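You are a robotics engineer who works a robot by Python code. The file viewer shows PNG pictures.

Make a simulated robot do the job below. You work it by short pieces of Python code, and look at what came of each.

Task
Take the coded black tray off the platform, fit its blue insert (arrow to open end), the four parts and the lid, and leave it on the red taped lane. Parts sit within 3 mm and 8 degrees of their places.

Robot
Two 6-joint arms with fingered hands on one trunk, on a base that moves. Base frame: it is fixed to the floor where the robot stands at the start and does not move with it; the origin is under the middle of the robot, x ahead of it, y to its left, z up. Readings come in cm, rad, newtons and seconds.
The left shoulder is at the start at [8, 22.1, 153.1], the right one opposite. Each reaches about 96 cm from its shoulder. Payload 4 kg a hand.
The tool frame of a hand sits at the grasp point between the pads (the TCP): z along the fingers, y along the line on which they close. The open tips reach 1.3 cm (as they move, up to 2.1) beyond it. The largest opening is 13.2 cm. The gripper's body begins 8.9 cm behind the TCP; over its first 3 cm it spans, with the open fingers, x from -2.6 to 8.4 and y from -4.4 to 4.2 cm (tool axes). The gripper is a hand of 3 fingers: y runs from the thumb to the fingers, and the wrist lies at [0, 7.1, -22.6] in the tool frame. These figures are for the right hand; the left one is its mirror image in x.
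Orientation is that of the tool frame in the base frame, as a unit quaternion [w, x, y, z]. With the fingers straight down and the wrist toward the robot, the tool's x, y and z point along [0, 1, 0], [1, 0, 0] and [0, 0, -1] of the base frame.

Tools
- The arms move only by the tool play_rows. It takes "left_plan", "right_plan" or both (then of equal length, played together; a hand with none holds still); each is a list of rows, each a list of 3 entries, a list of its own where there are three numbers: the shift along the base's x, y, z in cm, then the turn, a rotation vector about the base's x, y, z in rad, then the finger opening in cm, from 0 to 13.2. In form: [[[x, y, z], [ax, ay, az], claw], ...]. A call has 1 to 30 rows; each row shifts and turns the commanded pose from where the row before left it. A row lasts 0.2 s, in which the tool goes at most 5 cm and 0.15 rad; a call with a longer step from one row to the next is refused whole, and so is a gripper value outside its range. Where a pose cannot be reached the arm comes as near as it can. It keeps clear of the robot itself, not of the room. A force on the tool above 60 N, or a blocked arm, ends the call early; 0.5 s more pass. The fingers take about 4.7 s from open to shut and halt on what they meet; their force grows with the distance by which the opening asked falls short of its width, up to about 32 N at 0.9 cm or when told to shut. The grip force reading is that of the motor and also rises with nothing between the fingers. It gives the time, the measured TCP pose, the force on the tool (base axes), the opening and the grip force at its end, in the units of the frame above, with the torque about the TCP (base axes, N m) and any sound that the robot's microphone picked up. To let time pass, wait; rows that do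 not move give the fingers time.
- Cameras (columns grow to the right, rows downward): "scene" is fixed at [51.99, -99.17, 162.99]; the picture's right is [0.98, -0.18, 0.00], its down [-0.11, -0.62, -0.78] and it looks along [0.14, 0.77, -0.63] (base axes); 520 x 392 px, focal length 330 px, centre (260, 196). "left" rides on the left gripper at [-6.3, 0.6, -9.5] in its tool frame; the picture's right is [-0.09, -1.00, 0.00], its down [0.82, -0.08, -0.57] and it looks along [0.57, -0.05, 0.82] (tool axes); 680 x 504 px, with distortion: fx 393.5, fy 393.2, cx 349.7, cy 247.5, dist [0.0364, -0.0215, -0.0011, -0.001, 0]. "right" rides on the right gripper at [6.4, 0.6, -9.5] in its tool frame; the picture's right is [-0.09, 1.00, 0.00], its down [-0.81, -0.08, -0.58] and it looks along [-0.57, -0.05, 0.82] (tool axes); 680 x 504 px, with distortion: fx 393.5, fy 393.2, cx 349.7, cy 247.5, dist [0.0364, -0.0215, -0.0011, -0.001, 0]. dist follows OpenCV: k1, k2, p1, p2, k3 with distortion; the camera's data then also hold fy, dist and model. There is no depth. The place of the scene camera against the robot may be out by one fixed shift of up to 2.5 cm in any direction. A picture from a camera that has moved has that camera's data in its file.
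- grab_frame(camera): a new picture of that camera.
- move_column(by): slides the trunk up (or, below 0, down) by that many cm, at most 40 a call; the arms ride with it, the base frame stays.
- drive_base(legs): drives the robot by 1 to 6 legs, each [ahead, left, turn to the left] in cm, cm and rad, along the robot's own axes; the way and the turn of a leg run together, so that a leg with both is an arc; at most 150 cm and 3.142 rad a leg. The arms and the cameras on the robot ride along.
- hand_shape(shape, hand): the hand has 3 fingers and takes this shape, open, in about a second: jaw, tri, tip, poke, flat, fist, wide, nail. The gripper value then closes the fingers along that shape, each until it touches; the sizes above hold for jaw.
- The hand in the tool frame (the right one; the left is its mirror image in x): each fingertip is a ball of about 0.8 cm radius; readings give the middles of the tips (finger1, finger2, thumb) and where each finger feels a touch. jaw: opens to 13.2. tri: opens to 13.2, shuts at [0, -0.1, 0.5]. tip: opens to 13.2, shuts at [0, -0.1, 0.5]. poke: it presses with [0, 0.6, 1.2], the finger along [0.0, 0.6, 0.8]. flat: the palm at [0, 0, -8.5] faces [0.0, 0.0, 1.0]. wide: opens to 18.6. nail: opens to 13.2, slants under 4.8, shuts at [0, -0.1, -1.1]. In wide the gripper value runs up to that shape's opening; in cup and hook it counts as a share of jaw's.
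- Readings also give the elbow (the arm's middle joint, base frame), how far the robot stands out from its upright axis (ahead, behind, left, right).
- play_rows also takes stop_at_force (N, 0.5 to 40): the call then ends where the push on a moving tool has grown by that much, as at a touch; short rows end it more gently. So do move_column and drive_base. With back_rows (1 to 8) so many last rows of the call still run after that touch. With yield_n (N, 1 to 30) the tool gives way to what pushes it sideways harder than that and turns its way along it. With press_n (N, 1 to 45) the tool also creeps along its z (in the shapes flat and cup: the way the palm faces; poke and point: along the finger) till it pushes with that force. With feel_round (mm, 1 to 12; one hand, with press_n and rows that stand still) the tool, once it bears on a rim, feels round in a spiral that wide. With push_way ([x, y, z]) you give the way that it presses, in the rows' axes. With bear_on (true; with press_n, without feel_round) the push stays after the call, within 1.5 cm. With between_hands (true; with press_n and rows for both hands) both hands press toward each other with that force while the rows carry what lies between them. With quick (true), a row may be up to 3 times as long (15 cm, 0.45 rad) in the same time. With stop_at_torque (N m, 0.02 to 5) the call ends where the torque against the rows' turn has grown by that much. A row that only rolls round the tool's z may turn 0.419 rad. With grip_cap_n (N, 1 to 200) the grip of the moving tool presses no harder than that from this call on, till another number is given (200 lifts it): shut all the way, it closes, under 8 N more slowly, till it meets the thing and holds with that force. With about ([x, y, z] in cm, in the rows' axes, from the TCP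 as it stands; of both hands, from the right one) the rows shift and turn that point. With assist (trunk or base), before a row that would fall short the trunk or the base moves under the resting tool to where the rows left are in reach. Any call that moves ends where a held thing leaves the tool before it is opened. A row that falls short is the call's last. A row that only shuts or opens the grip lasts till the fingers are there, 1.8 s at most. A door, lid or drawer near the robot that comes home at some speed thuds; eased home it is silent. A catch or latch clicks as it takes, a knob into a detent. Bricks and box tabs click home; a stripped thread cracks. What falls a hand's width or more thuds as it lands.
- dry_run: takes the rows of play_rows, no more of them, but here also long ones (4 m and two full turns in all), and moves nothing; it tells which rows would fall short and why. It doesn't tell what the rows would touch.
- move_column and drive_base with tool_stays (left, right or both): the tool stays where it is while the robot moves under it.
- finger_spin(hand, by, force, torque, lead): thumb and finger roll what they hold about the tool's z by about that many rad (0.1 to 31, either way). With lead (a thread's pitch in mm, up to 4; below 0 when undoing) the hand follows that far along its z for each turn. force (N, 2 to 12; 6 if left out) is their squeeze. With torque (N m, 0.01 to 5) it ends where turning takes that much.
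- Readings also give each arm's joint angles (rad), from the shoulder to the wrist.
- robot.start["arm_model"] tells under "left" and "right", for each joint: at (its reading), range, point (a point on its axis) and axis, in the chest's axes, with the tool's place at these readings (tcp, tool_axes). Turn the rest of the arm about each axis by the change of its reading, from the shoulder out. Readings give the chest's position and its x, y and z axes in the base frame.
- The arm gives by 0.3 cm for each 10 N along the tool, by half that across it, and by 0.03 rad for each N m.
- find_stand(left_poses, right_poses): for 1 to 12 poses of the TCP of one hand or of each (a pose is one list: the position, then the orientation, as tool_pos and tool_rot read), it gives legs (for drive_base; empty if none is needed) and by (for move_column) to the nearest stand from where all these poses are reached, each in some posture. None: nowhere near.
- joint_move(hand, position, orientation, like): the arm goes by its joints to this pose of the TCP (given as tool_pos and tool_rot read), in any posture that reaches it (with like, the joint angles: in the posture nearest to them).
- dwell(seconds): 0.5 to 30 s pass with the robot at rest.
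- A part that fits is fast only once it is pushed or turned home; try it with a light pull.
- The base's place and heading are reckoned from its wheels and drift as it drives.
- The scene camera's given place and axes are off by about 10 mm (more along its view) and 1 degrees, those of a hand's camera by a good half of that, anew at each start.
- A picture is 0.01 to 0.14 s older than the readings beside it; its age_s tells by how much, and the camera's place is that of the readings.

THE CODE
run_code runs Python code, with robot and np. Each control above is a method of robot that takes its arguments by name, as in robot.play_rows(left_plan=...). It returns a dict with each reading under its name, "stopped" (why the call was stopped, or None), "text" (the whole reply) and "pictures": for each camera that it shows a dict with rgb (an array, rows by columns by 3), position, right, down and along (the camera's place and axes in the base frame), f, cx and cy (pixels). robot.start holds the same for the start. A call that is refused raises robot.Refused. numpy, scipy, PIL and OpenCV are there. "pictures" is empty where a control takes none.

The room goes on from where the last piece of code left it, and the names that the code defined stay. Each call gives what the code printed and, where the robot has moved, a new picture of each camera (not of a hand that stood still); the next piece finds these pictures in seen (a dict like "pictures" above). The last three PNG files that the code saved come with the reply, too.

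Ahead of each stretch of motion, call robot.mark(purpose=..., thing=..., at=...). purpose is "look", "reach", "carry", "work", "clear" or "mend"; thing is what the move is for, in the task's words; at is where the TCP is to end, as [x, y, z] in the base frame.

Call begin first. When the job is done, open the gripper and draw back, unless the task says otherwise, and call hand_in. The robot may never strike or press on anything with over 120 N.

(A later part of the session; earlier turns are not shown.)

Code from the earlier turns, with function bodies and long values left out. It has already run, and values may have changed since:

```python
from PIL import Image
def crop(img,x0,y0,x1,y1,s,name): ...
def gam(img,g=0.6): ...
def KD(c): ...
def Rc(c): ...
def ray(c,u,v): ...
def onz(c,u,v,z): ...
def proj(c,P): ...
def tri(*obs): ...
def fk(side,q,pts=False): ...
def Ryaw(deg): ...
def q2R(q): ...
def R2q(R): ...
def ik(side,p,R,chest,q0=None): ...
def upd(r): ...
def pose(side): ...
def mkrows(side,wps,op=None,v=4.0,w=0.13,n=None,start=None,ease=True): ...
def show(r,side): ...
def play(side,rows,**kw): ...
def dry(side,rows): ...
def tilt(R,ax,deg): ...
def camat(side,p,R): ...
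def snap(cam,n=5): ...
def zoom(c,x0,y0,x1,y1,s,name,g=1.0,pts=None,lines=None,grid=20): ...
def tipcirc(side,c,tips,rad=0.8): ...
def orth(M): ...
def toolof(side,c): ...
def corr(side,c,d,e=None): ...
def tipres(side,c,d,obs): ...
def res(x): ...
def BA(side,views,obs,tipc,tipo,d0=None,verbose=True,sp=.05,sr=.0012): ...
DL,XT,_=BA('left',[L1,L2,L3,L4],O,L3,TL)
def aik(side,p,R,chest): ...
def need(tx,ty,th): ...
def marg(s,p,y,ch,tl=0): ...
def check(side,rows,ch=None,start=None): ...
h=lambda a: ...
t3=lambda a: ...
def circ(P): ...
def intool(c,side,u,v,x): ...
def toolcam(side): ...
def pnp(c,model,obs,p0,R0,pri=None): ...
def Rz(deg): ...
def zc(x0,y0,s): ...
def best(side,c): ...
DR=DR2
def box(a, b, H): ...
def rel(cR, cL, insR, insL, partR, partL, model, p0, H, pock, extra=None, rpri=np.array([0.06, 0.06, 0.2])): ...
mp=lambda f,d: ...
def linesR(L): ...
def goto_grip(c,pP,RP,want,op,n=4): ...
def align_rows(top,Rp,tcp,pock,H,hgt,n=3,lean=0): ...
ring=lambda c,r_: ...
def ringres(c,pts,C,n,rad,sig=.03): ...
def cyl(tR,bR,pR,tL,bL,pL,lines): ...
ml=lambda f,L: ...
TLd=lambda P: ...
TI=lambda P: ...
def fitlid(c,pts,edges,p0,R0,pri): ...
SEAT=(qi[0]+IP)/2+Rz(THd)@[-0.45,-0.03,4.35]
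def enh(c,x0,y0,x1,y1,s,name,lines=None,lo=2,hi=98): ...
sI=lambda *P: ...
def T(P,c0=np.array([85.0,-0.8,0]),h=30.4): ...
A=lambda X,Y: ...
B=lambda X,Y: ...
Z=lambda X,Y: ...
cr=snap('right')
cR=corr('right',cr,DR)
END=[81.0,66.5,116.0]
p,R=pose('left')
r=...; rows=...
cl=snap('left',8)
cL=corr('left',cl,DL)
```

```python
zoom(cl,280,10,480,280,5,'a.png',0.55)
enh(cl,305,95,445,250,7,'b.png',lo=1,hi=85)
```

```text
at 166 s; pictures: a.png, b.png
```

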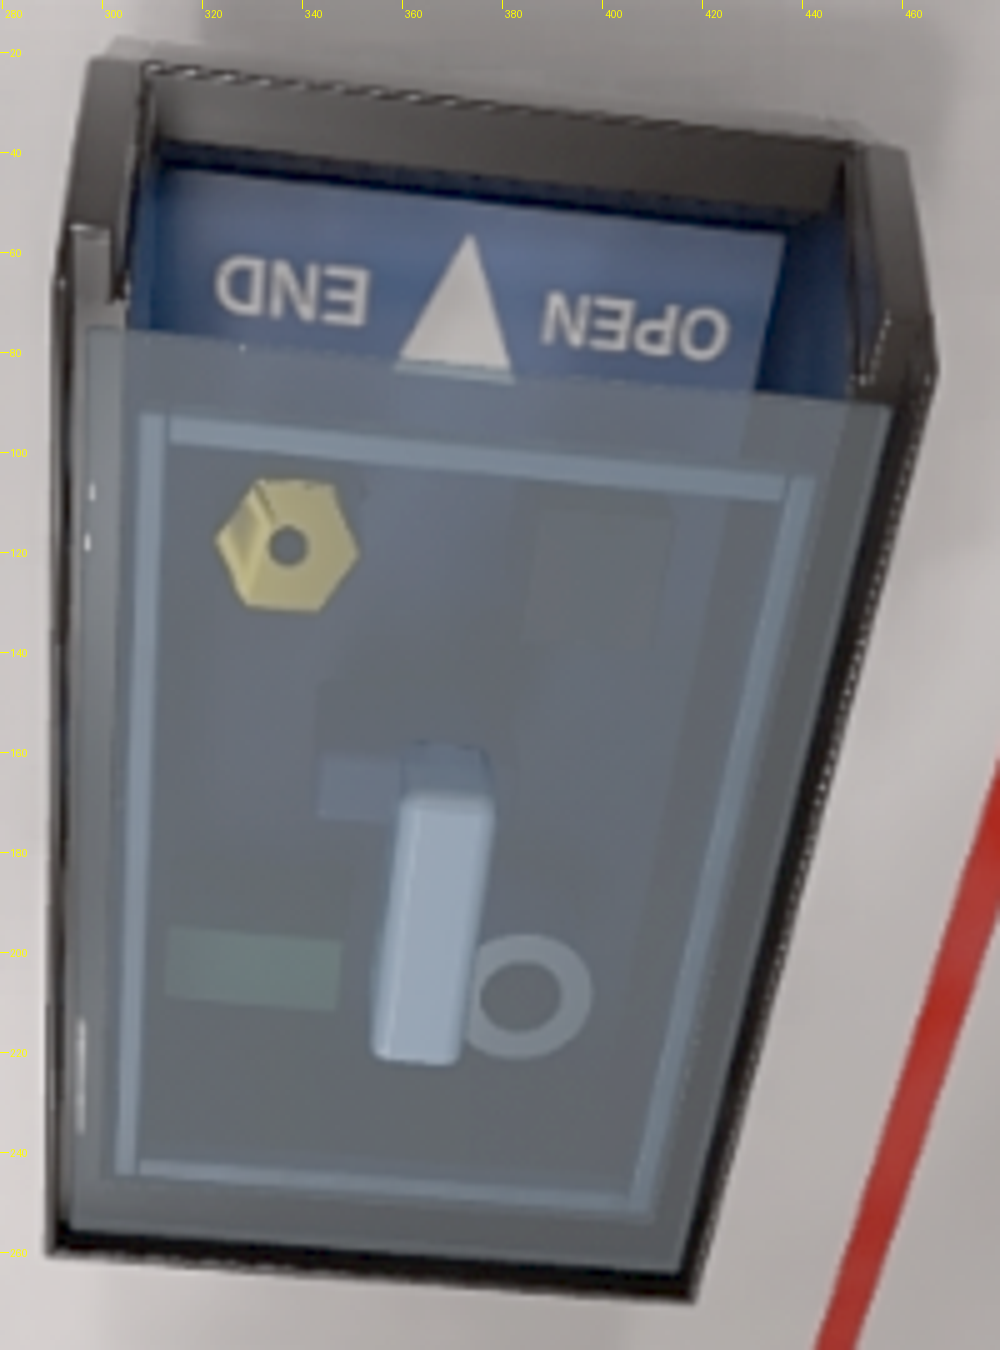

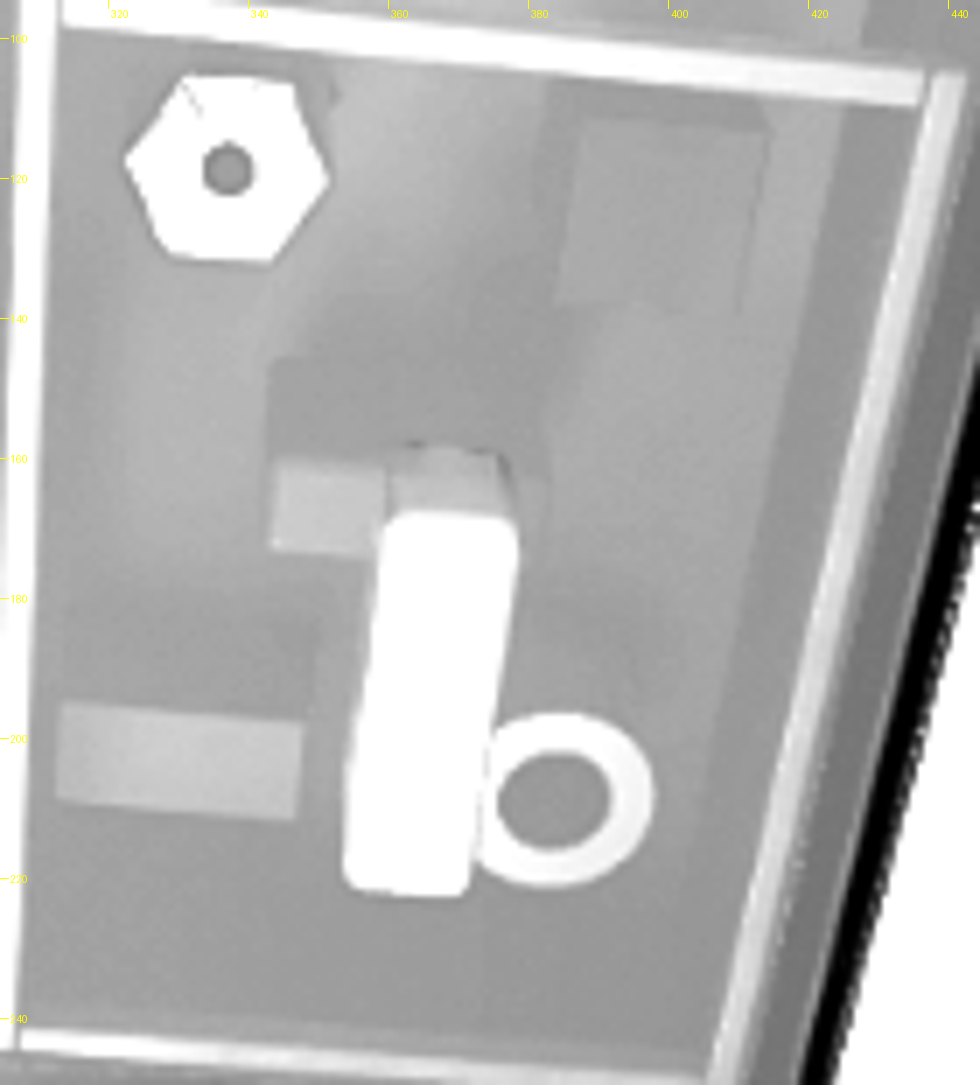

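```python
A=lambda X,Y:(280+X/5-.5,10+Y/5-.5);B=lambda X,Y:(305+X/7-.5,95+Y/7-.5)
c0=np.array([82.8,60,0])
for n,uv,z in [('rim RL',A(43,1257),99.1),('rim RR',A(698,1305),99.1),('rim FL',A(54,275),99.1),('rim FR',A(940,372),99.1),
 ('lid RL',A(70,1229),98.5),('lid RR',A(680,1273),98.5),('lid FL',A(85,326),98.5),('lid FR',A(893,407),98.5),
 ('tape corner',(439,298),91.6),('tape far',(530,0),91.6),('tape at edge',(251,285),91.6),('edge',(233,0),91.6)]:
    print(n,T(onz(cL,*uv,z),c0,93.3))
print(SEAT)
for z in (95.0,95.5,96.0):
    print(z,[(n,T(onz(cL,*uv,z),c0,93.3).tolist()) for n,uv in [('hex',B(227,169)),('square',B(662,215)),('slab',B(179,761)),('sleeve',B(553,800))]])
```

```text
rim RL [-7.91  5.74]
rim RR [-7.93 -5.54]
rim FL [7.44 5.68]
rim FR [ 7.38 -5.53]
lid RL [-7.73  5.35]
lid RR [-7.72 -5.27]
lid FL [6.76 5.35]
lid FR [ 6.78 -5.23]
tape corner [-17.66 -11.03]
tape far [ 11.88 -10.83]
tape at edge [-17.61  10.73]
edge [ 9.79 10.66]
[84.62 -1.03 98.67]
95.0 [('hex', [3.13, 2.54]), ('square', [3.08, -2.33]), ('slab', [-4.32, 2.56]), ('sleeve', [-4.44, -2.23])]
95.5 [('hex', [3.29, 2.54]), ('square', [3.24, -2.25]), ('slab', [-4.04, 2.56]), ('sleeve', [-4.16, -2.15])]
96.0 [('hex', [3.44, 2.54]), ('square', [3.4, -2.17]), ('slab', [-3.76, 2.57]), ('sleeve', [-3.88, -2.07])]
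at 166 s; pictures: none, as the robot has not moved
```

Request:
hand_in()

```text
Handed in.
```

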